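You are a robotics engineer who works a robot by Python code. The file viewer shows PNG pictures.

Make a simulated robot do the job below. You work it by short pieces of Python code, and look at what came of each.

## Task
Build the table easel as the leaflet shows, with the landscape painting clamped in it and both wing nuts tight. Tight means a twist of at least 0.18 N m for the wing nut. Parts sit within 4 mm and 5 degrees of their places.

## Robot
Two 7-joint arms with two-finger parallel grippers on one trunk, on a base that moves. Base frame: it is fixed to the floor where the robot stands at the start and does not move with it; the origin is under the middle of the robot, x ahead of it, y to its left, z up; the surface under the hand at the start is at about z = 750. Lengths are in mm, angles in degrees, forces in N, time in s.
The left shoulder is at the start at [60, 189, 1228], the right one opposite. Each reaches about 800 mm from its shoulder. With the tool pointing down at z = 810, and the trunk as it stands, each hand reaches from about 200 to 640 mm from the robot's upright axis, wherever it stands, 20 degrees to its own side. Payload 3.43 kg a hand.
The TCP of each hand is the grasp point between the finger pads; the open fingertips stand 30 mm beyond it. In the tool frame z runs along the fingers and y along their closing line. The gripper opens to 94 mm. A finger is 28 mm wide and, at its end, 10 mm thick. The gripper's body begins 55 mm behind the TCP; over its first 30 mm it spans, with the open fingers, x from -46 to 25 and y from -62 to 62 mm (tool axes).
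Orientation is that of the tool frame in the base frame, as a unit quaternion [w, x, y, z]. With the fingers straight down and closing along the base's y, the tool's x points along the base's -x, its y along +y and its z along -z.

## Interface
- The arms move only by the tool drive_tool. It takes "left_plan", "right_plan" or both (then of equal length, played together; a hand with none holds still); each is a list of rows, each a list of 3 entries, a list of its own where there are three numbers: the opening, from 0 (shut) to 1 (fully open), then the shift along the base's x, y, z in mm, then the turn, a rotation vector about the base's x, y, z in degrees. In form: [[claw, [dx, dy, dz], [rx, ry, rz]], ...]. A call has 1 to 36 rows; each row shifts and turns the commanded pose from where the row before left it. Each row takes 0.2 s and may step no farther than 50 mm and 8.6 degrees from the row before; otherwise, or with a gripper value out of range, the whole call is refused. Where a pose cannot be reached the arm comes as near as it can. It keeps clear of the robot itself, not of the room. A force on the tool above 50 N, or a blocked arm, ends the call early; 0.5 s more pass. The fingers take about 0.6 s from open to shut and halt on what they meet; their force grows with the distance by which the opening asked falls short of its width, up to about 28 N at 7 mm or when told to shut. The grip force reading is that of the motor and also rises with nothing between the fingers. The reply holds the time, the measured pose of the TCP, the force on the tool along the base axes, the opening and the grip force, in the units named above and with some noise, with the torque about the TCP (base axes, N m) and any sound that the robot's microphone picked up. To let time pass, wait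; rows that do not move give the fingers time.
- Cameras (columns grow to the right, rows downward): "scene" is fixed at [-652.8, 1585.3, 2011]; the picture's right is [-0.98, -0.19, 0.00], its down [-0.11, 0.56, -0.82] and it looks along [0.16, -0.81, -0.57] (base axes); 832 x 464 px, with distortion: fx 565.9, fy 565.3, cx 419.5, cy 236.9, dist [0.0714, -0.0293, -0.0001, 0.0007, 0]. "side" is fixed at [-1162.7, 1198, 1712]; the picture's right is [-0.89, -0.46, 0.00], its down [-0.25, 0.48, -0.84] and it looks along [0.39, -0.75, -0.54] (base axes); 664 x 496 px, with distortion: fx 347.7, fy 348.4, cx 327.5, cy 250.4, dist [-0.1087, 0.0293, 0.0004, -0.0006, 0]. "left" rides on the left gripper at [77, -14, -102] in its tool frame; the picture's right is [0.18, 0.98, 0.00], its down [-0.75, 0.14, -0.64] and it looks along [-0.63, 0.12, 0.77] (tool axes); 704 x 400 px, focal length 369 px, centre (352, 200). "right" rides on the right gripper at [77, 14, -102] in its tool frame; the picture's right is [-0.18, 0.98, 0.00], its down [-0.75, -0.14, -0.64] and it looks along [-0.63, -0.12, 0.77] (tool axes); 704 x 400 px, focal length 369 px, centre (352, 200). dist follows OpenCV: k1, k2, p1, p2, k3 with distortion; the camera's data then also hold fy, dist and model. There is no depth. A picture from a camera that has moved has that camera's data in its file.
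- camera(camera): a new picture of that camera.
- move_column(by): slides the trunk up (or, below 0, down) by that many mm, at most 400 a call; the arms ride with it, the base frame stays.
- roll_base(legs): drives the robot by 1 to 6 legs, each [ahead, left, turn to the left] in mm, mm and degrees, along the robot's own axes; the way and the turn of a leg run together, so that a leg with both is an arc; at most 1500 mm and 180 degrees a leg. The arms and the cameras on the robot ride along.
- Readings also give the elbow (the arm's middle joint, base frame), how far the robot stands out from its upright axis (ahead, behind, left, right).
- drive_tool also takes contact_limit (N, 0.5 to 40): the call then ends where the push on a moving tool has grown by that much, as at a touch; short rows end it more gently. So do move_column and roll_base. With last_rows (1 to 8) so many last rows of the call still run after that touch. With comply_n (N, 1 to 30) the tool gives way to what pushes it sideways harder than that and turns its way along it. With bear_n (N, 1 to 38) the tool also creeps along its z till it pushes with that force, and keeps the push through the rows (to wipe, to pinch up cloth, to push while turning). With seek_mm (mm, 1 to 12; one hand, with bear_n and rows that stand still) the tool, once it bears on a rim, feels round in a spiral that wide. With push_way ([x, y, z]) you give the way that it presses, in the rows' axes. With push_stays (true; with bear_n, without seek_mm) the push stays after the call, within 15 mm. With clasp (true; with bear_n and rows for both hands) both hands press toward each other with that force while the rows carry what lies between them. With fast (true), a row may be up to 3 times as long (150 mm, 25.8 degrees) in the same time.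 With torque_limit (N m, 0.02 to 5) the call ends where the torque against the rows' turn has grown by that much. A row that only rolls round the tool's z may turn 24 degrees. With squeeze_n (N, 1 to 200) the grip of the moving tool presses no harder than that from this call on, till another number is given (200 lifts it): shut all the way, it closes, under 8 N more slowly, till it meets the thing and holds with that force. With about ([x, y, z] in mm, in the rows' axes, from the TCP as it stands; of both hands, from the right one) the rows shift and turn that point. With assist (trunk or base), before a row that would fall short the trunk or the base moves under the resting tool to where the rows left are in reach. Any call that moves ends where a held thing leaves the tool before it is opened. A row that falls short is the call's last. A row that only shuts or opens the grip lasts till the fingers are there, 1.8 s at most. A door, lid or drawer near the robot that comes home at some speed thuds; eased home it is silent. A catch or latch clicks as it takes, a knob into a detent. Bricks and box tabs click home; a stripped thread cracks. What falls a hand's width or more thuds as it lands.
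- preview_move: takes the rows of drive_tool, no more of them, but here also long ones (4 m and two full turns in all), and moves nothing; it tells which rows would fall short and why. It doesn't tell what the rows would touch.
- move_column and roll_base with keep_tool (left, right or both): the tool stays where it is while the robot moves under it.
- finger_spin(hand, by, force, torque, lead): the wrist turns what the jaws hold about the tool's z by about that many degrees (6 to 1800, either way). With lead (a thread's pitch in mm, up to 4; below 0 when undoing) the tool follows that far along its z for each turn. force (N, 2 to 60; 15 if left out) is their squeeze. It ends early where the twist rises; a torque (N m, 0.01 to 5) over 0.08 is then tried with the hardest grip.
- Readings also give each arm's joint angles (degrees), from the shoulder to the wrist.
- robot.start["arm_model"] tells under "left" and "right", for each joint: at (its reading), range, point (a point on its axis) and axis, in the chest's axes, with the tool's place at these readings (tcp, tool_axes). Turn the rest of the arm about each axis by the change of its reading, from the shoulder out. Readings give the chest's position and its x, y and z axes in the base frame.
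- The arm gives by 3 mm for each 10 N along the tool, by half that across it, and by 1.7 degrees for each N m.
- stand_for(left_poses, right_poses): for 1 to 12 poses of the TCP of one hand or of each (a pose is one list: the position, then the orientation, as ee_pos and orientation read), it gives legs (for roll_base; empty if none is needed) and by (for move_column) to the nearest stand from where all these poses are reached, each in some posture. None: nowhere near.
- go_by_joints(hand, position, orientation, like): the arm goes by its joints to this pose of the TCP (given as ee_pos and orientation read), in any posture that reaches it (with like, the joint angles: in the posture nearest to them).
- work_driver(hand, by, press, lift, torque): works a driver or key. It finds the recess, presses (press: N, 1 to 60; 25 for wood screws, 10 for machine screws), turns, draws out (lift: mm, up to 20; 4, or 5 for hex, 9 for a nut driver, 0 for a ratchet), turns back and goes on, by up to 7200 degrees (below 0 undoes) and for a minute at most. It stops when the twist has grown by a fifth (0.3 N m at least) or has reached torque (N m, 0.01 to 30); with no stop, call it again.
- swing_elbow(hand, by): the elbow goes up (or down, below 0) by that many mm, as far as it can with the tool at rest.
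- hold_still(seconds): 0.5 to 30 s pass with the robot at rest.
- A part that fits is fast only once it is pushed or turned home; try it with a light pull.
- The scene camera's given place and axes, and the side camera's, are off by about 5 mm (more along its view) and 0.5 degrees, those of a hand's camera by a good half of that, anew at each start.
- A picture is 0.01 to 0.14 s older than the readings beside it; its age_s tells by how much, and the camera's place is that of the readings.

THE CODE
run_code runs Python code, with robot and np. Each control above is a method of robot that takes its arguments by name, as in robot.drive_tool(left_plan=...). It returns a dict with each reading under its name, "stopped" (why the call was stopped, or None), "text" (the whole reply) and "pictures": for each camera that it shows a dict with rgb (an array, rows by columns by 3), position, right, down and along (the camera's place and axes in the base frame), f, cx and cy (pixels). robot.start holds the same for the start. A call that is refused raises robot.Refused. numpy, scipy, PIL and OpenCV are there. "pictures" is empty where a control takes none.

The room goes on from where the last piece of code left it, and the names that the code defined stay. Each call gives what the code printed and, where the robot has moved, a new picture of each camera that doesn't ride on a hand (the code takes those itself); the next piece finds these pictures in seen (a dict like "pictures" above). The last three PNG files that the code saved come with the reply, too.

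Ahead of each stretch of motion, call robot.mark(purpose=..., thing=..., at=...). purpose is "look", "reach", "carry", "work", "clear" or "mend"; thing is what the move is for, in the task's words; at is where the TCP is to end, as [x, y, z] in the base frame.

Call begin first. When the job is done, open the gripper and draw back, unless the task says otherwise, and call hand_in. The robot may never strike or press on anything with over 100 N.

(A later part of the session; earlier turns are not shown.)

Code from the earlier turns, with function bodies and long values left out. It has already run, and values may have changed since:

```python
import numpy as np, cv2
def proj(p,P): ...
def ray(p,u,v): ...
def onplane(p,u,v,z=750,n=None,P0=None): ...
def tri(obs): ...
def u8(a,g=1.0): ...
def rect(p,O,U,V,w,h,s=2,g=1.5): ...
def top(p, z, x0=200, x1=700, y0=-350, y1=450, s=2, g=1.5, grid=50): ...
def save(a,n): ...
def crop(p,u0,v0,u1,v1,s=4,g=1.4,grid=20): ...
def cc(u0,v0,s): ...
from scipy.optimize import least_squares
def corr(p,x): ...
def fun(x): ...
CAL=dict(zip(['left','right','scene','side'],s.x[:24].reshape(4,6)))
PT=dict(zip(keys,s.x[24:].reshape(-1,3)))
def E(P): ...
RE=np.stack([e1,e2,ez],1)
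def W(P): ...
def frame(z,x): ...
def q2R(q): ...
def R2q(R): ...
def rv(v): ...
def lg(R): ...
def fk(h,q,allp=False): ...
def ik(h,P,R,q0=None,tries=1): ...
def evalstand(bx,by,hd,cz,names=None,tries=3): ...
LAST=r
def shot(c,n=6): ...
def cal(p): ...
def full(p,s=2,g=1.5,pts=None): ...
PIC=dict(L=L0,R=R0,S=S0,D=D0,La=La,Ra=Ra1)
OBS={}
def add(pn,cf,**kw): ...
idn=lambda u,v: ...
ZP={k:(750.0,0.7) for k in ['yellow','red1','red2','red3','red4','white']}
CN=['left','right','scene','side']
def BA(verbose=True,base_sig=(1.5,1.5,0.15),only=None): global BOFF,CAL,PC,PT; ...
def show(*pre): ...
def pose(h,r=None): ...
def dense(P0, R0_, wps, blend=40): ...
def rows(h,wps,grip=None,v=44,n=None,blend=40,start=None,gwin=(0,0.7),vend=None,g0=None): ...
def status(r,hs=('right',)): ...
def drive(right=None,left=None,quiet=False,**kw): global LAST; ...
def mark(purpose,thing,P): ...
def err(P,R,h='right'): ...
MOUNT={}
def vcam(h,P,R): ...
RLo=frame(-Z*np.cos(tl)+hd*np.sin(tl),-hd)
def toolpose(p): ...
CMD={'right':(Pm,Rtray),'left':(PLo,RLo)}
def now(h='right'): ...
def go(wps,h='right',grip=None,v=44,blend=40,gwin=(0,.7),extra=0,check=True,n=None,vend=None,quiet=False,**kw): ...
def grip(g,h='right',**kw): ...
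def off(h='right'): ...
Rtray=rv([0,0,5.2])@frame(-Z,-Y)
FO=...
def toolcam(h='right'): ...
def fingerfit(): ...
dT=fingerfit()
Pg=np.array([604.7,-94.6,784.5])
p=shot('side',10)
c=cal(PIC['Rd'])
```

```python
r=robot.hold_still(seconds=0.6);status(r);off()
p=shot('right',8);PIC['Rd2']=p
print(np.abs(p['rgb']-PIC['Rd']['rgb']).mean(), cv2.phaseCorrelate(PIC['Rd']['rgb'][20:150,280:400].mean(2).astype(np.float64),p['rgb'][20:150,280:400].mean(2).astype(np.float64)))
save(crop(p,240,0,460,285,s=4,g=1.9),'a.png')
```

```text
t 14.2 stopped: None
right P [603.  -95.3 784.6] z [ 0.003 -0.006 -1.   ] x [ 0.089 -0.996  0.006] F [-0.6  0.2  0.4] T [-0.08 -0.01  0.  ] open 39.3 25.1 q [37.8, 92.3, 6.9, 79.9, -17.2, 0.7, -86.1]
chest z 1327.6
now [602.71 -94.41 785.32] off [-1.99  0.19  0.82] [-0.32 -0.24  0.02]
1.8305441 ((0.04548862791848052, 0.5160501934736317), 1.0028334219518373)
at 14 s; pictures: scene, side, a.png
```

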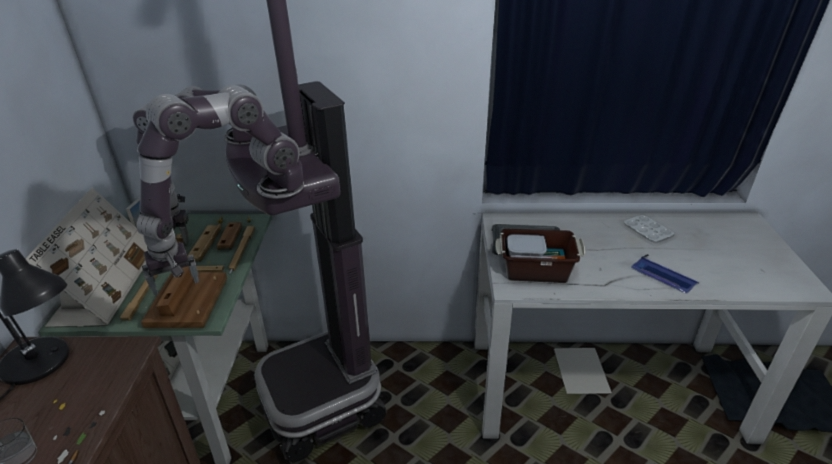

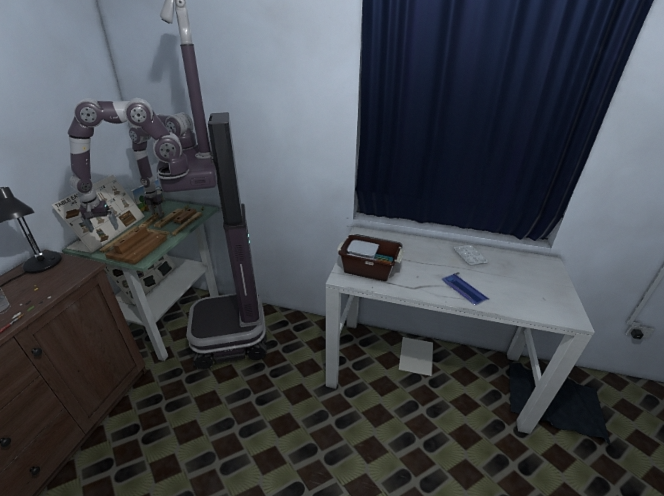

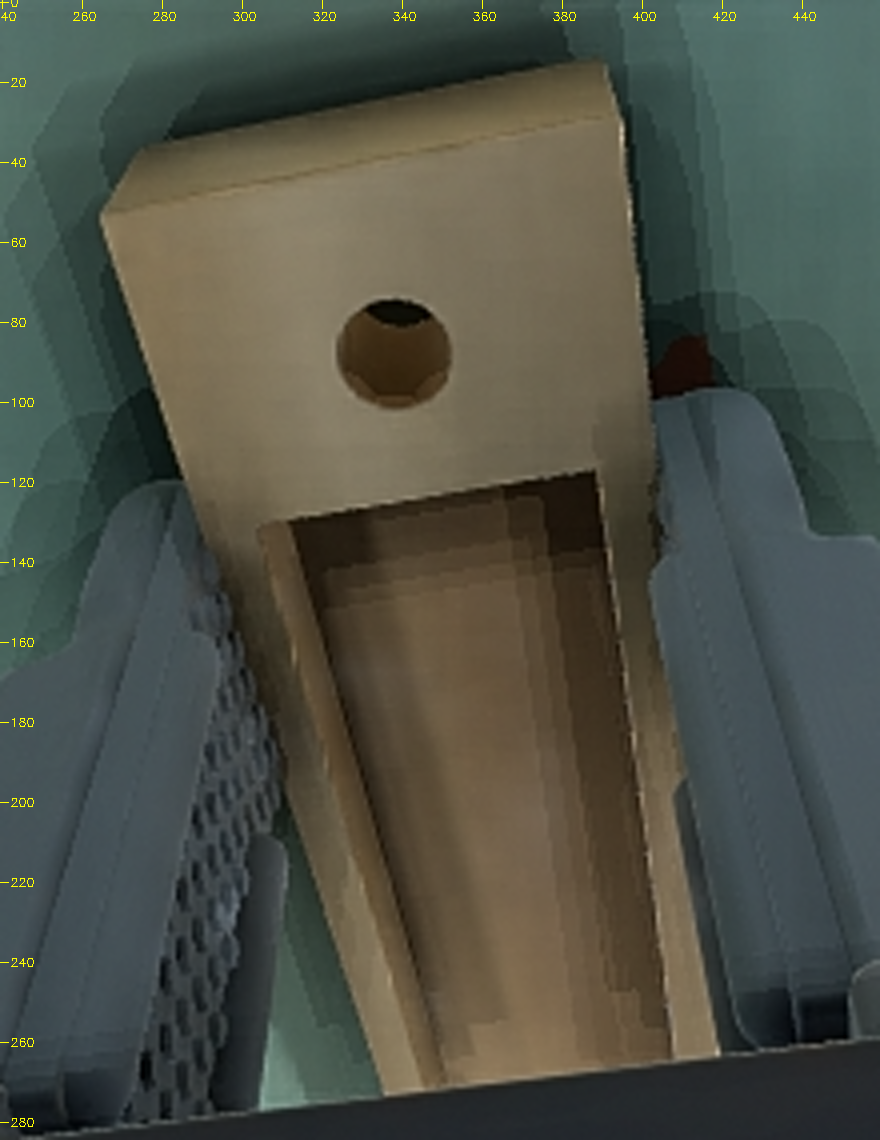

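```python
from scipy.ndimage import map_coordinates, gaussian_filter1d
def seg(a,b,n=20,t0=0.08,t1=0.92):
    a=np.array(a,float);b=np.array(b,float);t=np.linspace(t0,t1,n)[:,None]
    return np.c_[a+(b-a)*t,np.tile((b-a)/np.linalg.norm(b-a),(n,1))]
def circ(c,r,n=24,a0=0,a1=360):
    t=np.radians(np.linspace(a0,a1,n,endpoint=False));return np.c_[c[0]+r*np.cos(t),c[1]+r*np.sin(t),np.full(n,c[2]),-np.sin(t),np.cos(t),0*t]
def rectE(c,a,b,n=8):
    P=[np.array(c)+[sx*a/2,sy*b/2,0] for sx,sy in((-1,-1),(1,-1),(1,1),(-1,1))]
    return np.vstack([seg(P[i],P[(i+1)%4],n,.15,.85) for i in range(4)])
def findedge(p,uv,nr,w):
    s=np.arange(-w-1.5,w+1.51,.25);tg=np.c_[-nr[:,1],nr[:,0]];img=np.sqrt(np.maximum(p['rgb'],0));prof=0
    for a in(-1,0,1):
        q=uv[:,None]+nr[:,None]*s[None,:,None]+a*tg[:,None]
        prof=prof+np.stack([map_coordinates(img[...,c],[q[...,1],q[...,0]],order=1,mode='nearest') for c in range(3)],-1)/3
    g=np.linalg.norm(gaussian_filter1d(prof,2.4,axis=1,order=1),axis=2)*4
    gw=g*np.exp(-.5*(s/(w*1.2))**2);gw[:,:5]=0;gw[:,-5:]=0
    i=gw.argmax(1);k=np.arange(len(i))
    for _ in range(3):
        i=np.clip(i,2,len(s)-3);i=i+np.argmax(np.stack([g[k,i-1],g[k,i],g[k,i+1]]),0)-1
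    a,b,c=g[k,i-1],g[k,i],g[k,i+1];d=np.clip(.5*(a-c)/np.minimum(a-2*b+c,-1e-9),-1,1)
    return s[i]+d*.25,b
def efit(views,P,R,free=(0,1,2,3,4,5),ws=(4,2.5,1.5,1.2),prior=None,par=None,gmin=.18,draw=None,pts=None):
    # views: (calibrated picture, edges or fn(par)->edges); pose in table frame
    P=np.array(P,float);free=list(free);par0=np.array(par if par is not None else [],float);x=np.r_[np.zeros(len(free)),par0]
    def un(x):
        d=np.zeros(6);d[free]=x[:len(free)];return P+R@d[:3],R@rv(d[3:]),x[len(free):]
    def pr(p,e,x,t=0):
        Pp,Rr,pa=un(x);e=e(pa) if callable(e) else e
        return proj(p,(Pp+(e[:,:3]+t*e[:,3:])@Rr.T)@RE.T)
    for w in ws:
        M=[]
        for p,e in views:
            uv=pr(p,e,x);tg=pr(p,e,x,.3)-uv;tg/=np.linalg.norm(tg,axis=1)[:,None];nr=np.c_[-tg[:,1],tg[:,0]]
            d,g=findedge(p,uv,nr,w);ok=(g>gmin)&(uv[:,0]>2)&(uv[:,1]>2)&(uv[:,0]<p['rgb'].shape[1]-3)&(uv[:,1]<p['rgb'].shape[0]-3)
            if 'mask' in p: ok&=p['mask'][np.clip(uv[:,1].astype(int),0,399),np.clip(uv[:,0].astype(int),0,703)]
            M.append((uv+nr*d[:,None],nr,ok))
        def f(x):
            r=[(((pr(p,e,x)-m)*nr).sum(1))[ok] for (p,e),(m,nr,ok) in zip(views,M)]
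            if pts: r+=[2*(pr(p,np.r_[X,0,0,0][None],x)[0]-uv) for p,X,uv in pts]
            if prior is not None: r.append(.3*(x-np.r_[np.zeros(len(free)),par0])/np.array(prior))
            return np.concatenate(r)
        s=least_squares(f,x,loss='cauchy',f_scale=.4 if w<3 else 1);x=s.x
    print('efit n',len(s.fun),'med',np.median(np.abs(s.fun)).round(2),'d',x.round(2))
    if draw:
        for j,((p,e),(m,nr,ok)) in enumerate(zip(views,M)):
            uv=pr(p,e,x);H,Wd=p['rgb'].shape[:2];lo=np.clip(uv.min(0)-15,0,[Wd-30,H-30]).astype(int);hi=np.clip(uv.max(0)+15,30,[Wd,H]).astype(int)
            sc=int(max(1,min(10,1400//(hi[0]-lo[0]),1000//(hi[1]-lo[1]))));im=crop(p,*lo,*hi,s=sc,g=1.8)
            for a,b,o in zip(uv,m,ok):
                cv2.circle(im,tuple(((a-lo+.5)*sc).astype(int).tolist()),1,(255,0,0),-1)
                if o: cv2.circle(im,tuple(((b-lo+.5)*sc).astype(int).tolist()),1,(0,255,255),-1)
            save(im,f'{draw}{j}.png')
    return un(x)
# tray frame: origin right hole on top, y along the tray
eR=lambda a:np.vstack([circ([0,0,0],a[0]),seg([-20,-15,0],[20,-15,0]),seg([20,-15,0],[20,2,0],8),seg([-20,-15,0],[-20,2,0],8),seg([20,40,0],[20,85,0],10),seg([-15,13,0],[15,13,0]),seg([-15,14,0],[-15,85,0],25),seg([-20,-15,-18],[20,-15,-18],10)])
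eL=np.vstack([seg([20,130,0],[20,185,0]),seg([-20,185,0],[20,185,0],10),seg([-20,130,0],[-20,185,0],10),seg([-15,157,0],[15,157,0],8),seg([15,135,0],[15,157,0],8)])
cR=cal(PIC['Rd2']);cL=cal(PIC['Lc'])
Pt,Rt,pa=efit([(cR,eR),(cL,eL)],[605.6,-122.4,768],rv([0,0,5.2]),par=[4.5],draw='e',pts=[(cL,[0,170,0],(316.8,245.2))])
print(Pt,lg(Rt),Pt+Rt@[0,170,0])
```

```text
efit n 183 med 0.13 d [ 0.43 -0.08  0.18  0.25 -0.25  0.06  4.61]
[ 606.03527772 -122.43837515  768.177323  ] [ 0.25697691 -0.24301791  5.2596885 ] [590.4498602   46.84412339 768.90564117]
at 14 s; pictures: e0.png, e1.png
```

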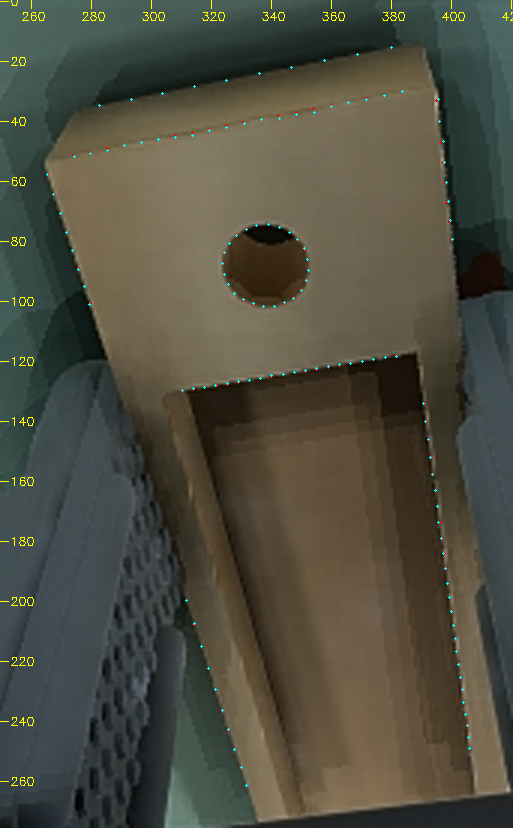

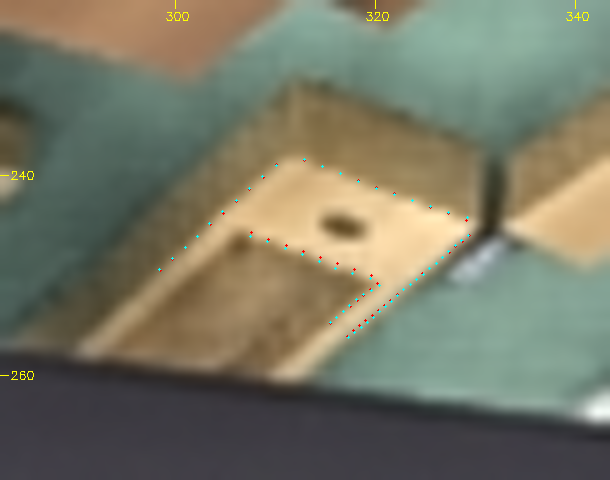

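```python
def rel(Pt,Rt,pic):
    p,r=toolpose(pic);return r.T@(Pt-p),r.T@Rt
def hand_for(H,Po,Ro):
    R=Ro@H[1].T;return np.array(Po)-R@H[0],R
Htray=rel(Pt,Rt,PIC['Rd2'])
dR=E(PT['dRt']);dL=E(PT['dLt'])
Ph,Rh=hand_for(Htray,[387.3,158.15,816],rv([0,0,-0.1]));print(Ph)
mark('carry','tray',Ph-[0,0,18])
P0=CMD['right'][0]
go([(P0+[0,0,90],Rtray,50),([410,50,880],Rh,90),(Ph,Rh)]);off()
PIC['Re']=shot('right',8);PIC['Le']=shot('left',8)
save(full(PIC['Re'],g=1.9,pts=[PT['dRt']]),'a.png');save(crop(PIC['Le'],200,25,400,225,s=5,g=1.6),'b.png')
```

```text
[386.6850991  186.44206193 833.02803125]
t 18.0 stopped: None
right P [384.8 187.5 834.3] z [ 0.001 -0.014 -1.   ] x [-0.003 -1.     0.014] F [-0.4 -0.5 -1.1] T [-0.03  0.03  0.01] open 39.3 24.9 q [-31.9, 81.2, 17.4, 97.5, 1.9, -15.5, -30.0]
chest z 1344.1 right joints allow a turn about the tool's z of: [200.0, -140.0]
now [383.9  187.91 835.22] off [-2.78  1.47  2.19] [-0.35 -0.2  -0.19]
at 18 s; pictures: scene, side, a.png, b.png
```

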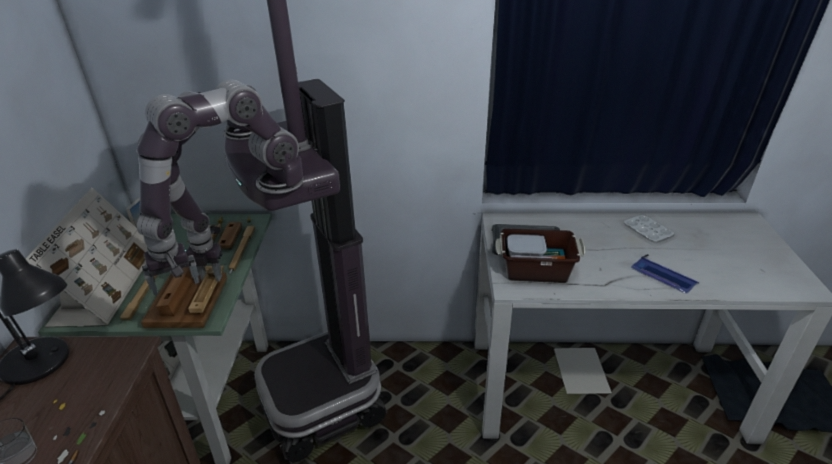

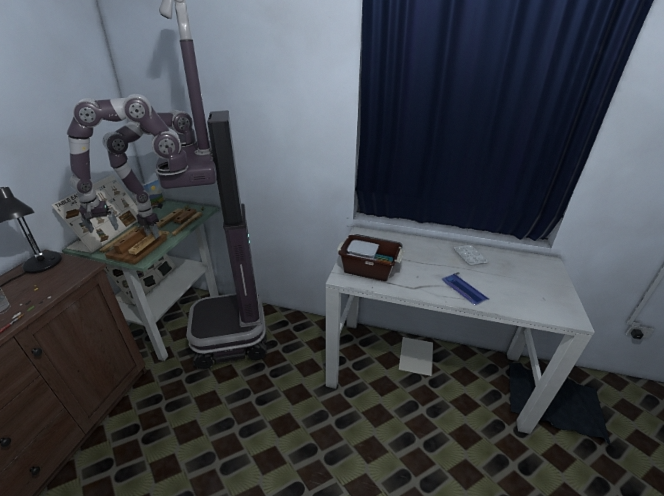

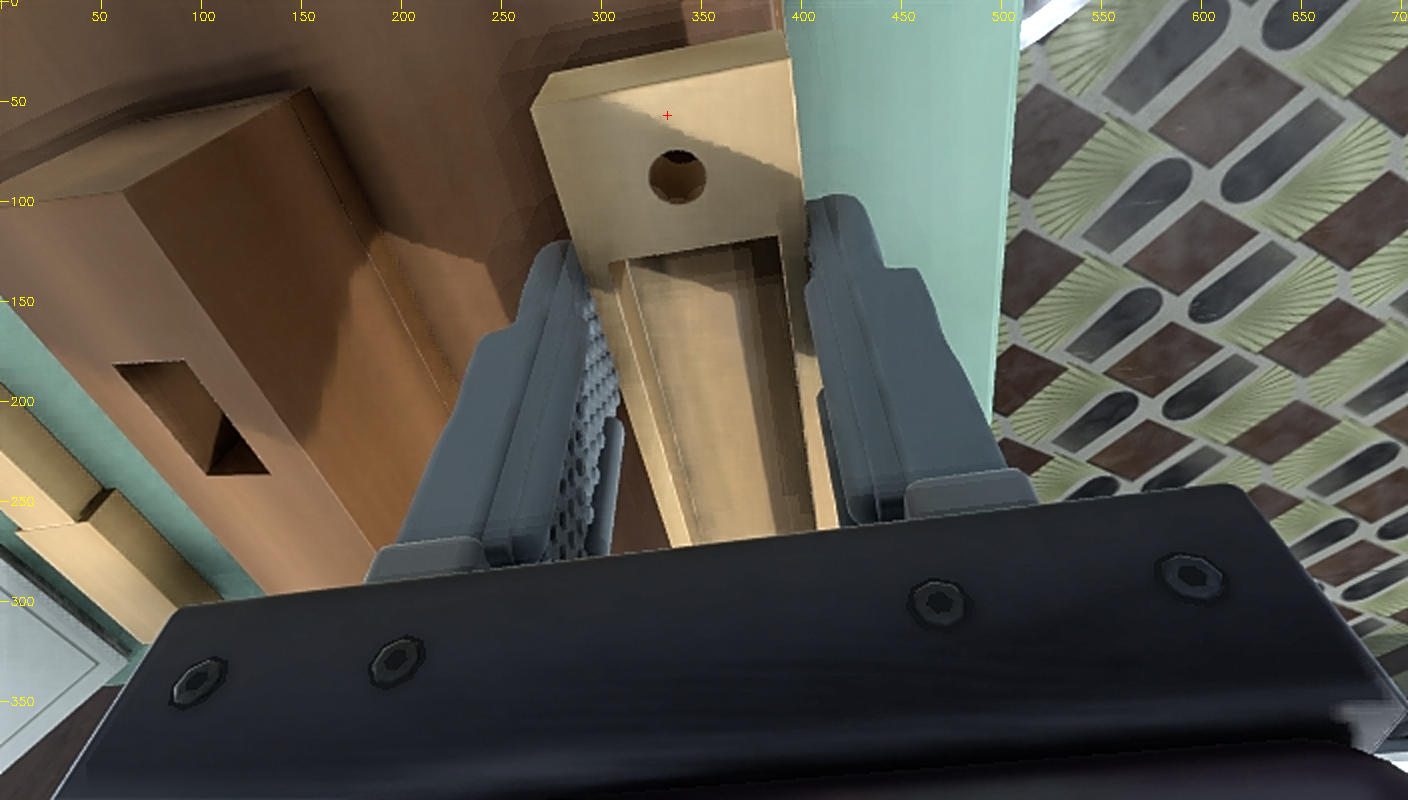

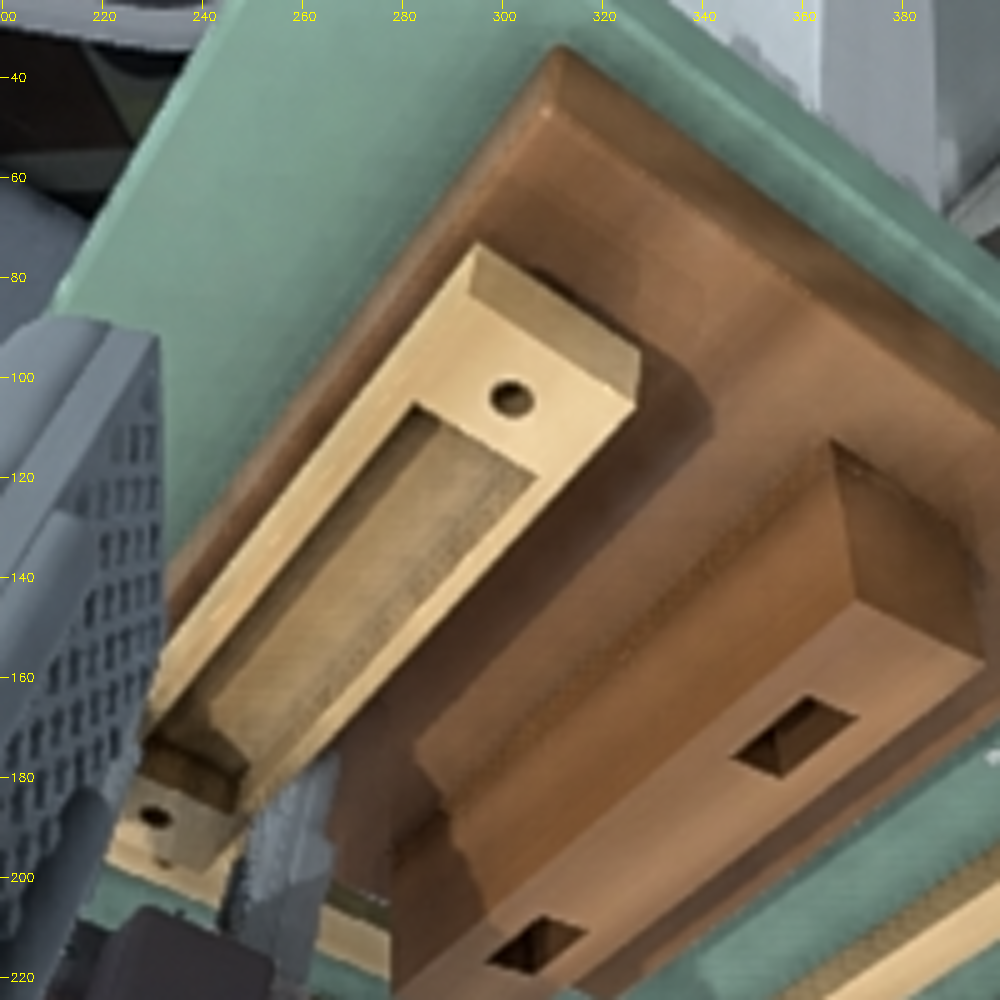

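```python
add('Re',cc(0,0,2),sR_br=(115,365),sR_fr=(185,360),sR_fl=(270,474),sR_bl=(205,475),blk_tfr=(123,190),pA_sb=(16,534),pA_sf=(87,522))
add('Le',cc(200,25,5),sL_fl=(808,695),sL_bl=(858,717),sL_br=(782,778),sL_fr=(730,757),sR_fl=(541,915),sR_bl=(588,931),sR_br=(531,976),sR_fr=(485,960),blk_tfl=(857,599),blk_tbl=(986,660))
BA(base_sig=(2,2,.15)); show('dR','dL','sL','sR','blk')
eL2=np.vstack([circ([0,170,0],4.6,12),seg([20,60,0],[20,185,0]),seg([-20,185,0],[20,185,0],10),seg([-20,185,-18],[20,185,-18],10),seg([-15,157,0],[15,157,0],8),seg([-15,40,0],[-15,157,0],15)])
p,r=toolpose(PIC['Re']);Pi=p+r@Htray[0];Ri=r@Htray[1];print(Pi,lg(Ri))
Pt,Rt,pa=efit([(PC['Re'],eR),(PC['Le'],eL2)],Pi,Ri,par=[4.6],draw='e')
print(Pt.round(2),lg(Rt).round(2),(Pt+Rt@[0,170,0]).round(2))
```

```text
cost 101.6 n 543 base [ 0.2  -0.04 -0.01]
[[-0.52  0.03 -0.62  0.2   0.09  0.07]
 [-1.    0.09  5.23  0.43  0.22 -0.14]]
L rms 0.19 []
R rms 0.17 []
S rms 0.24 []
D rms 0.32 [('blk_tbl', [-1.1, 0.1])]
La rms 0.43 []
Ra rms 0.29 [('pt_bl', [0.1, -1.1])]
Lb rms 0.27 []
Rb rms 0.25 []
Rc rms 0.14 []
Re rms 0.12 []
Le rms 0.21 []
blk_tfr [464.9 142.7 828. ]
blk_tbr [503.9 142.4 822.1]
blk_bfr [456.9 142.7 780.5]
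blk_tfl [465.3 342.7 828. ]
blk_tbl [504.7 342.8 821.6]
sR_fr [476.7 173.5 826.2]
sR_fl [476.7 201.9 826.8]
sR_bl [492.5 201.6 824.4]
sR_br [492.3 173.3 824.1]
sL_fr [476.9 283.5 826.4]
sL_fl [477.1 312.1 826.6]
sL_bl [492.9 311.8 823.9]
sL_br [493.  283.3 823.5]
dRt [387.1 158.5 789.8]
dLt [387.6 328.1 790.7]
[384.4867846  159.51692629 818.36515227] [-0.34929078 -0.20239373 -0.28616333]
efit n 199 med 0.16 d [-0.73  0.68 -0.52 -0.31  0.13 -0.16  4.6 ]
[383.77 160.2  817.84] [-0.66 -0.07 -0.45] [385.1  330.18 815.87]
at 18 s; pictures: e0.png, e1.png
```

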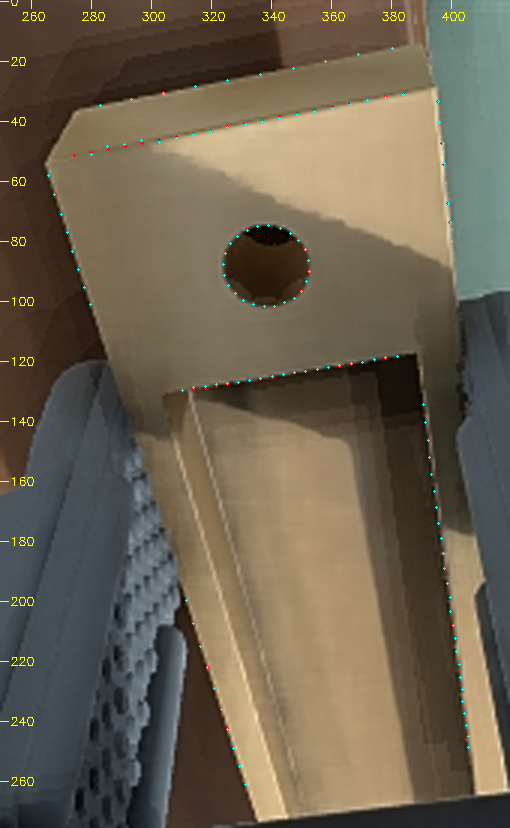

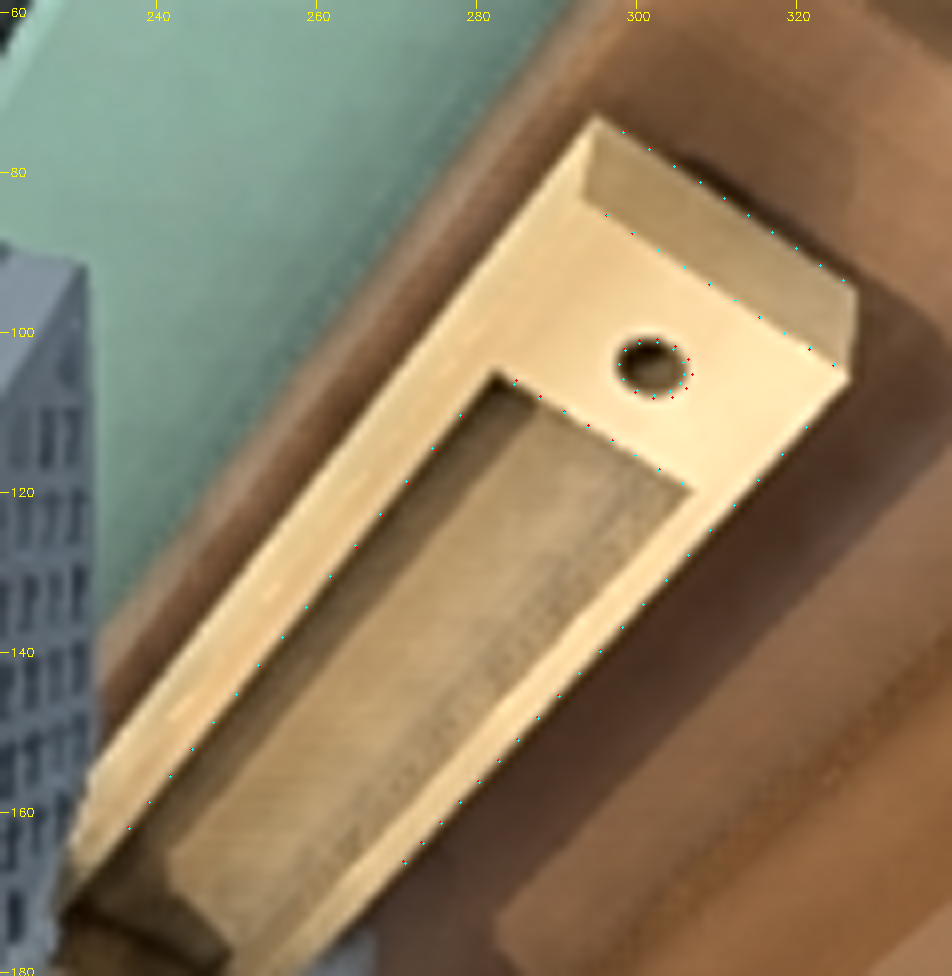

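```python
def corrected(Pt,Rt,Pw,Rw,h='right'):
    # new command so that the held thing, now at (Pt,Rt), comes to (Pw,Rw)
    p,r=now(h);dR_=Rw@Rt.T;pn=np.array(Pw)+dR_@(p-Pt)
    return CMD[h][0]+(pn-p),dR_@CMD[h][1]
Htray=rel(Pt,Rt,PIC['Re'])
def held(H,h='right'):
    p,r=now(h);return p+r@H[0],r@H[1]
Rw=rv([0,0,-0.15])
go([corrected(Pt,Rt,[387.1,158.3,811],Rw)],v=6);off()
Pt,Rt=held(Htray);print(Pt.round(2),lg(Rt).round(2),(Pt+Rt@[0,170,0]).round(2))
```

```text
t 18.7 stopped: None
right P [388.1 185.6 828.8] z [ 0.  0. -1.] x [ 0.004 -1.     0.   ] F [-0.   0.3 -1. ] T [-0.03  0.02 -0.01] open 39.3 24.9 q [-30.6, 82.3, 17.6, 96.5, 0.3, -16.4, -30.1]
chest z 1344.1 right joints allow a turn about the tool's z of: [200.0, -140.0]
now [389.03 185.14 827.53] off [-0.87  0.8   1.02] [-0.24 -0.2   0.  ]
[389.1  157.66 809.78] [0.11 0.   0.04] [388.98 327.66 810.09]
at 19 s; pictures: scene, side
```

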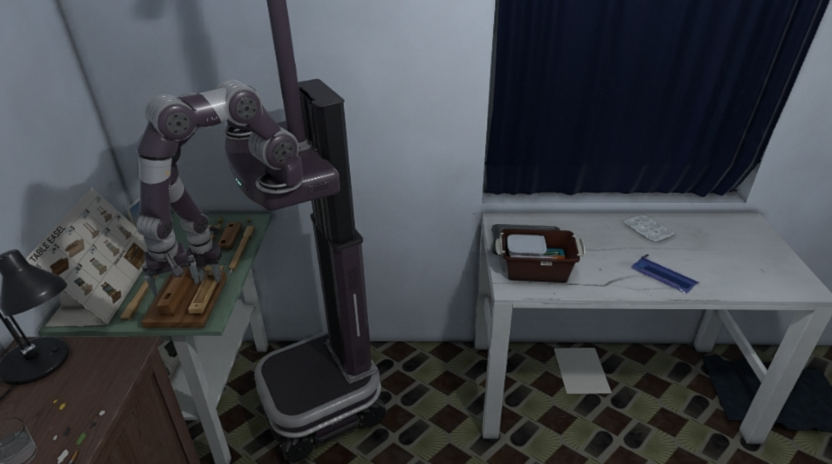

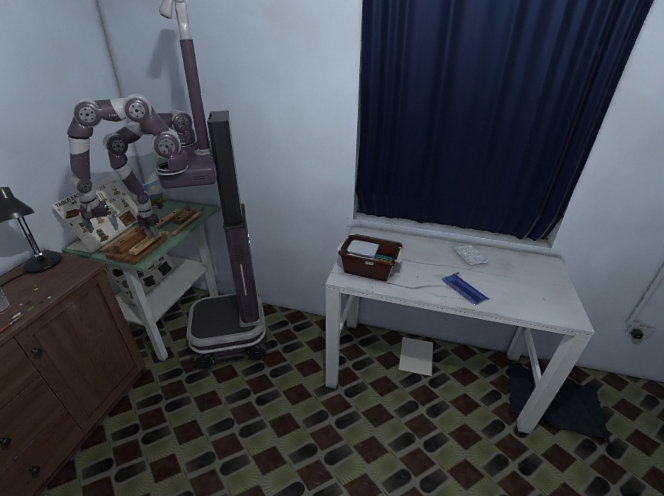

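```python
import time
off();time.sleep(1);off()
PIC['Rf']=shot('right',8);PIC['Lf']=shot('left',8)
print(toolpose(PIC['Lf'])[0],toolpose(PIC['Le'])[0],toolpose(PIC['Lb'])[0])
def like(p,ref):  # carry the per-picture correction of ref over to p
    return cal(p)
Pt,Rt=held(Htray)
Pt,Rt,pa=efit([(cal(PIC['Rf']),eR),(cal(PIC['Lf']),eL2)],Pt,Rt,par=[4.6],draw='e')
print(Pt.round(2),lg(Rt).round(2),(Pt+Rt@[0,170,0]).round(2))
```

```text
now [389.03 185.14 827.53] off [-0.87  0.8   1.02] [-0.24 -0.2   0.  ]
now [389.03 185.14 827.53] off [-0.87  0.8   1.02] [-0.24 -0.2   0.  ]
[ 347.12615616  470.11028374 1036.08669064] [ 346.86330982  470.2539858  1036.10584256] [ 349.82956309  469.92338105 1036.1408786 ]
efit n 197 med 0.29 d [ 0.14 -0.09  0.32  0.28  0.37  0.08  4.59]
[389.24 157.57 810.09] [0.39 0.37 0.12] [388.88 327.56 811.24]
at 19 s; pictures: e0.png, e1.png
```

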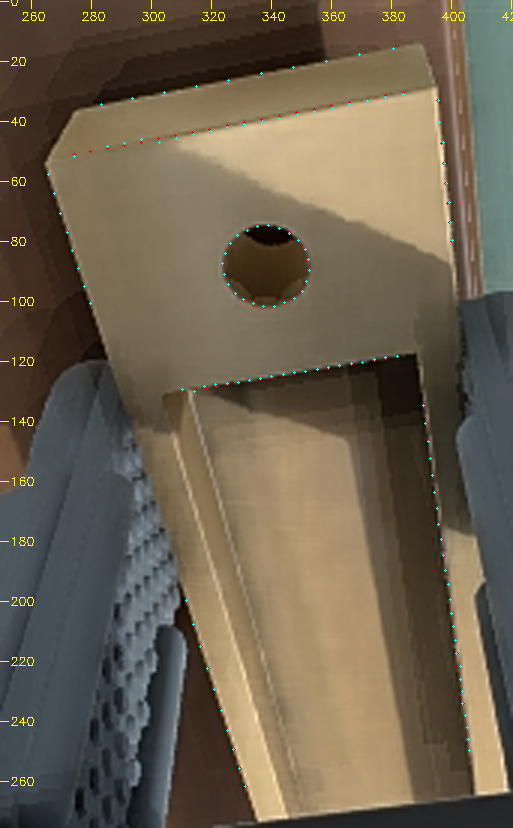

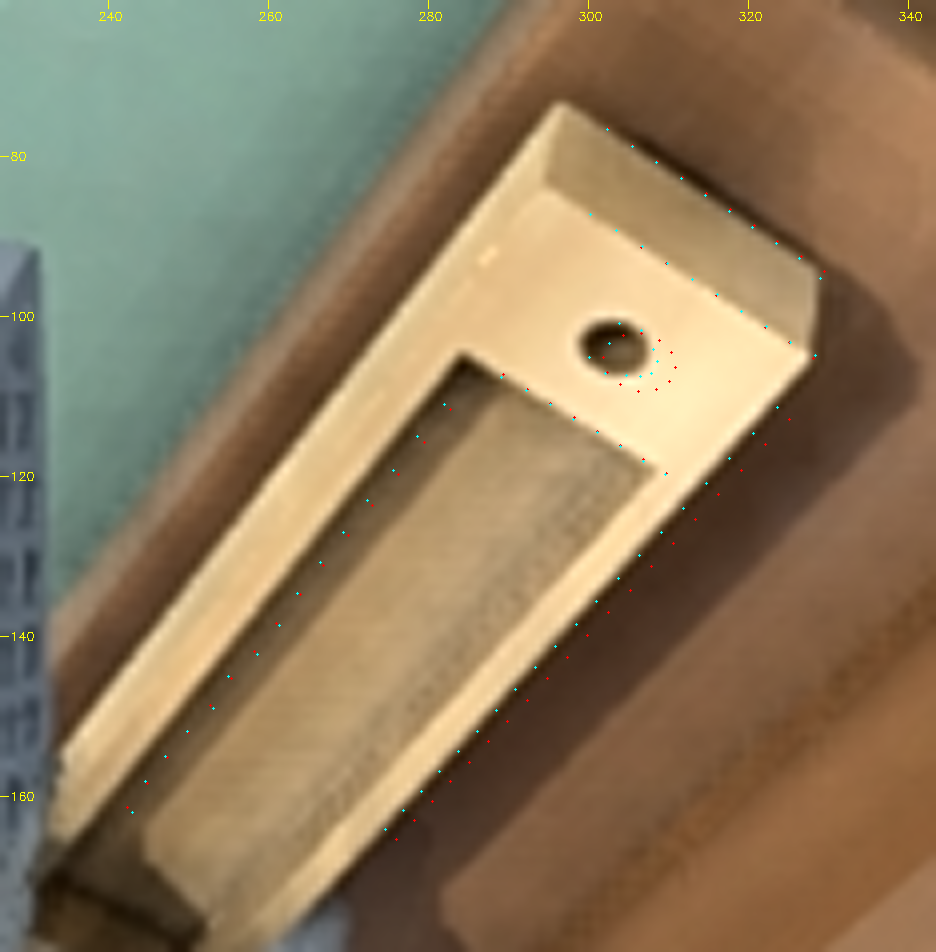

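```python
for n in('Re','Rf','Le','Lf'): print(n,PIC[n]['age_s'])
k=[PT[a] for a in('sR_br','sR_fr','sR_fl','sR_bl','blk_tfr','blk_bfr','blk_tfl','blk_tbl','sL_fl','sL_fr','sL_bl','sL_br')]
save(full(PIC['Rf'],g=1.9,pts=k,s=4)[100:1150,:1500],'a.png')
save(full(PIC['Lf'],g=1.6,pts=k,s=5)[300:1200,1000:2200],'b.png')
print(cv2.phaseCorrelate(PIC['Le']['rgb'][110:230,330:440].mean(2).astype(np.float64),PIC['Lf']['rgb'][110:230,330:440].mean(2).astype(np.float64)))
```

```text
Re 0.035
Rf 0.033
Le 0.045
Lf 0.043
((-0.07676965523562984, -0.1079768183383436), 0.9774851235758754)
at 19 s; pictures: a.png, b.png
```

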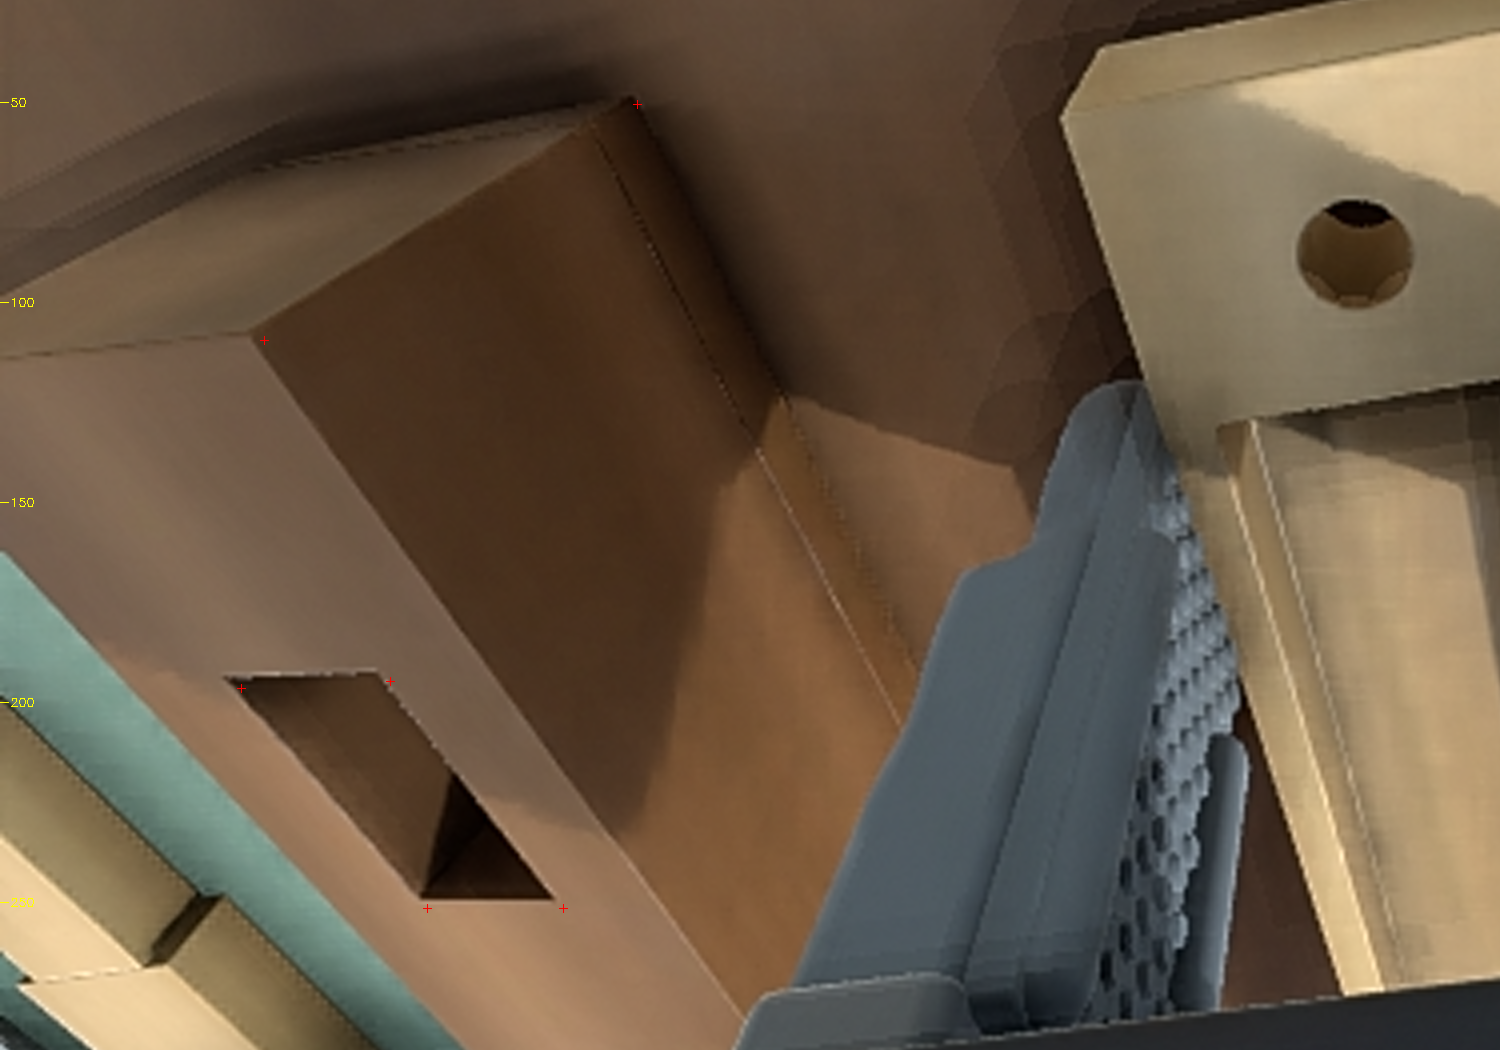

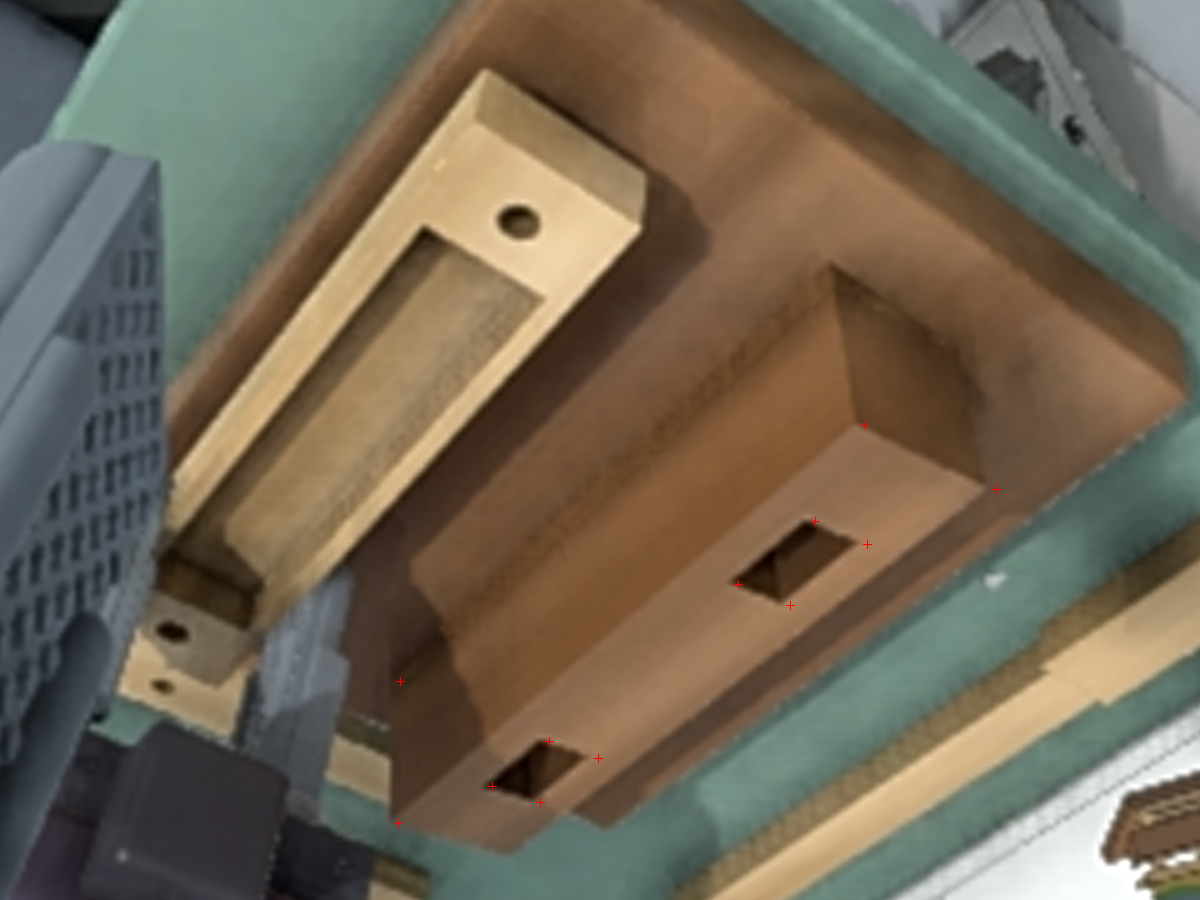

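```python
g=lambda n:PIC[n]['rgb'][110:230,330:440].mean(2).astype(np.float64)
for n in('Lb','Lc','Le','Lf'):
    P,R=toolpose(PIC[n]);print(n,P.round(2),lg(R@RLo.T).round(2),np.round(cv2.phaseCorrelate(g('Lb'),g(n))[0],2),proj(PIC[n],PT['sL_fl']).round(2))
print(pose('left')[0],lg(pose('left')[1]@RLo.T))
for i in range(3):
    r=robot.hold_still(seconds=0.5);LAST=r
    print(r['time'],[(pose(h)[0].round(2),now(h)[0].round(2)) for h in('left','right')],r['chest position'])
    p=shot('left',3);print(np.round(cv2.phaseCorrelate(g('Lb'),p['rgb'][110:230,330:440].mean(2).astype(np.float64))[0],2))
    p=shot('right',3);print(np.round(cv2.phaseCorrelate(PIC['Rf']['rgb'][170:260,40:150].mean(2).astype(np.float64),p['rgb'][170:260,40:150].mean(2).astype(np.float64))[0],2))
```

```text
Lb [ 349.83  469.92 1036.14] [ 0.05 -0.11  0.08] [0. 0.] [[360.56 160.9 ]]
Lc [ 350.11  469.48 1036.19] [ 0.07 -0.09  0.08] [ 0.04 -0.22] [[360.64 160.64]]
Le [ 346.86  470.25 1036.11] [ 0.06  0.01 -0.  ] [-0.12  0.46] [[362.93 162.64]]
Lf [ 347.13  470.11 1036.09] [ 0.07  0.02 -0.01] [-0.13  0.36] [[362.85 162.54]]
[ 348.6588501   470.93140291 1035.7       ] [-0.19743299 -0.11323949 -0.02292411]
19.2 [(array([ 348.48,  471.07, 1035.7 ]), array([ 346.96,  470.24, 1036.1 ])), (array([387.85, 185.72, 829.  ]), array([388.82, 185.27, 827.72]))] [91.9, 111.3, 1344.1]
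[-0.14  0.42]
[-0.21 -0.49]
19.7 [(array([ 348.46,  470.97, 1035.7 ]), array([ 346.96,  470.24, 1036.1 ])), (array([387.85, 185.72, 829.  ]), array([388.82, 185.27, 827.72]))] [91.8, 111.3, 1344.1]
[-0.09  0.43]
[-0.23 -0.49]
20.2 [(array([ 348.46,  470.97, 1035.7 ]), array([ 346.96,  470.24, 1036.1 ])), (array([387.85, 185.72, 829.  ]), array([388.82, 185.27, 827.72]))] [91.8, 111.3, 1344.1]
[-0.09  0.43]
[-0.2  -0.48]
at 20 s; pictures: scene, side
```

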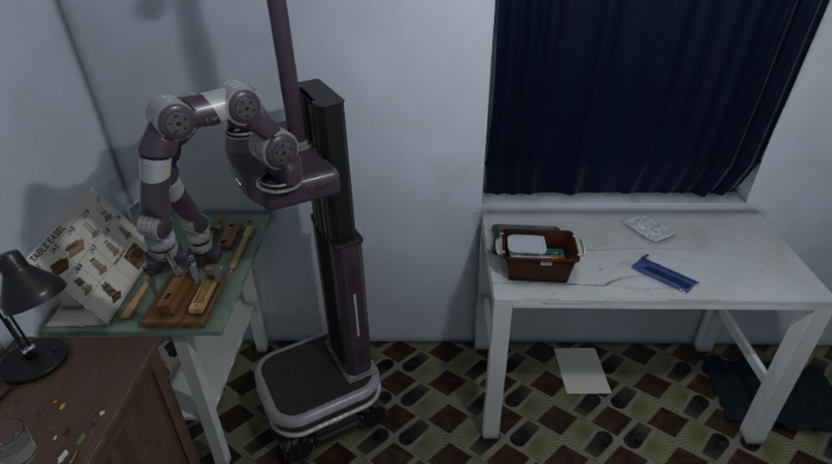

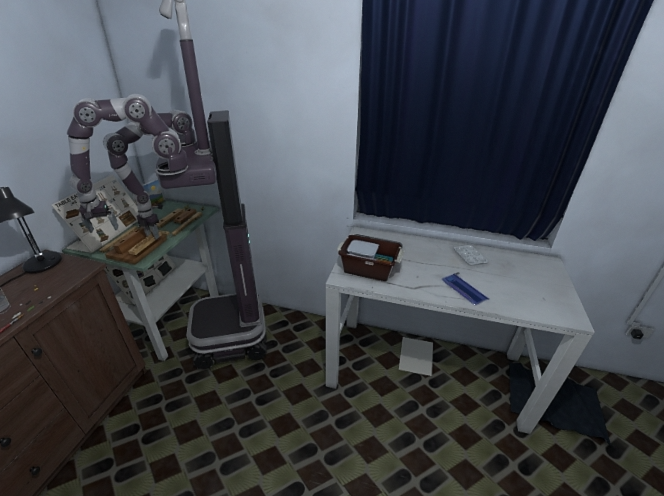

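```python
import inspect
def BA(verbose=True,psig=(1.0,0.1)):
    global CAL,PT,PC
    cnt={}
    for (pn,k) in OBS: cnt.setdefault(k,[]).append(pn)
    ks=[k for k in cnt if len(cnt[k])>1 or k in ZP]; pns=[n for n in PIC if any((n,k) in OBS for k in ks)]
    X0=[tri([(cal(PIC[n]),*OBS[(n,k)]) for n in cnt[k]])[0] if len(cnt[k])>1 else onplane(cal(PIC[cnt[k][0]]),*OBS[(cnt[k][0],k)],ZP[k][0]) for k in ks]
    idx={n:[i for i,k in enumerate(ks) if (n,k) in OBS] for n in pns}; uv={n:np.array([OBS[(n,ks[i])] for i in idx[n]]) for n in pns}
    npn=len(pns); o1=24; o2=24+6*npn
    def cams(x): return {n:corr(PIC[n],x[6*CN.index(PIC[n]['cam']):][:6]+x[o1+6*j:o1+6*j+6]) for j,n in enumerate(pns)}
    sg=np.r_[[2,2,3,.3,.3,.3]*2,[5,5,10,.5,.5,.5]*2,([psig[0]]*3+[psig[1]]*3)*npn]
    zi=[i for i,k in enumerate(ks) if k in ZP]
    def f(x):
        cs=cams(x);P=x[o2:].reshape(-1,3)
        r=[((proj(cs[n],P[idx[n]])-uv[n])/(0.3 if PIC[n]['cam'] in CN[:2] else 0.6)).ravel() for n in pns]
        return np.concatenate(r+[x[:o2]/sg,[(P[i,2]-ZP[ks[i]][0])/ZP[ks[i]][1] for i in zi]])
    s=least_squares(f,np.r_[np.concatenate([CAL[c] for c in CN]),np.zeros(6*npn),np.ravel(X0)],loss='soft_l1',f_scale=2,max_nfev=25)
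    CAL=dict(zip(CN,s.x[:24].reshape(4,6))); PT=dict(zip(ks,s.x[o2:].reshape(-1,3))); PC=cams(s.x)
    if verbose:
        print('cost',round(s.cost,1),'n',len(s.fun)); print(s.x[:12].reshape(2,6).round(2))
        for j,n in enumerate(pns):
            e=proj(PC[n],np.array([PT[ks[i]] for i in idx[n]]))-uv[n]
            print(n,'rms',np.sqrt((e**2).mean()).round(2),s.x[o1+6*j:][:6].round(2),[(ks[i],v.round(1).tolist()) for i,v in zip(idx[n],e) if np.linalg.norm(v)>1.0])
add('Rf',cc(0,25,4),sR_br=(225,677),sR_fr=(380,671),sR_fl=(555,899),sR_bl=(421,898),blk_tfr=(250,331),pA_sb=(17,984),pA_sf=(152,966))
for k in [k for (n,k) in list(OBS) if n=='Lb']: OBS[('Lf',k)]=tuple(np.array(OBS[('Lb',k)])+[-.13,.38])
OBS.pop(('Lf','trayhL'))
BA();show('dR','dL','sL','sR','blk','pA')
Pt,Rt=held(Htray)
Pt,Rt,pa=efit([(PC['Rf'],eR),(PC['Lf'],eL2)],Pt,Rt,par=[4.6],draw='e')
print(Pt.round(2),lg(Rt).round(2),(Pt+Rt@[0,170,0]).round(2))
```

```text
cost 143.7 n 612
[[-0.33  0.36 -0.95  0.24  0.14  0.08]
 [-0.45  0.27  5.06  0.45  0.21 -0.16]]
L rms 0.21 [-0.63 -0.2   0.4   0.08 -0.04  0.03] []
R rms 0.15 [ 0.09 -0.09  0.26 -0.03 -0.02 -0.05] []
S rms 0.24 [-0.08 -0.04 -0.   -0.01 -0.02  0.02] []
D rms 0.32 [ 0.01  0.   -0.02 -0.01  0.01  0.01] [('blk_tbl', [-1.0, 0.2])]
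La rms 0.49 [ 0.05  0.63 -0.29 -0.07 -0.02 -0.05] [('pA_ff', [-0.1, -1.2])]
Ra rms 0.29 [-0.94 -0.95  0.48  0.03 -0.03 -0.  ] []
Lb rms 0.2 [-0.86 -0.86 -0.84  0.03 -0.08  0.  ] []
Rb rms 0.25 [ 0.26  0.53 -0.67  0.03  0.13  0.01] []
Rc rms 0.15 [-0.33  0.32 -0.17  0.01 -0.07 -0.  ] []
Re rms 0.32 [ 0.15 -0.13  0.39  0.11 -0.07  0.04] []
Le rms 0.17 [ 0.52  0.28  0.28 -0.01  0.11 -0.  ] []
Rf rms 0.62 [ 0.58  0.33  0.12 -0.11  0.1  -0.01] [('pA_sf', [2.0, -0.3])]
Lf rms 0.2 [0.82 0.21 0.29 0.   0.06 0.02] []
blk_tfr [464.5 142.7 828. ]
blk_tbr [503.5 142.4 822. ]
blk_bfr [456.5 142.6 780.4]
blk_tfl [465.1 342.8 828. ]
blk_tbl [504.2 342.8 821.4]
sR_fr [476.4 173.6 826. ]
sR_fl [476.3 202.  826.6]
sR_bl [492.  201.6 824.3]
sR_br [492.  173.1 824. ]
sL_fr [476.6 283.5 826.3]
sL_fl [476.8 312.2 826.5]
sL_bl [492.6 311.8 823.9]
sL_br [492.6 283.3 823.4]
pA_sb [636.8 260.1 766.3]
pA_sf [609.7 259.9 766.3]
pA_fb [636.6 327.8 766.6]
pA_ff [609.3 327.8 766.1]
pA_tf [614.7  61.4 764.3]
pA_tb [634.   61.8 765.7]
dRt [386.5 158.5 789.7]
dLt [386.8 328.3 790.5]
efit n 199 med 0.18 d [-0.86  0.65  0.44  0.17  0.05  0.17  4.61]
[388.05 158.43 810.41] [0.27 0.01 0.21] [387.43 328.42 811.2 ]
at 20 s; pictures: e0.png, e1.png
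```

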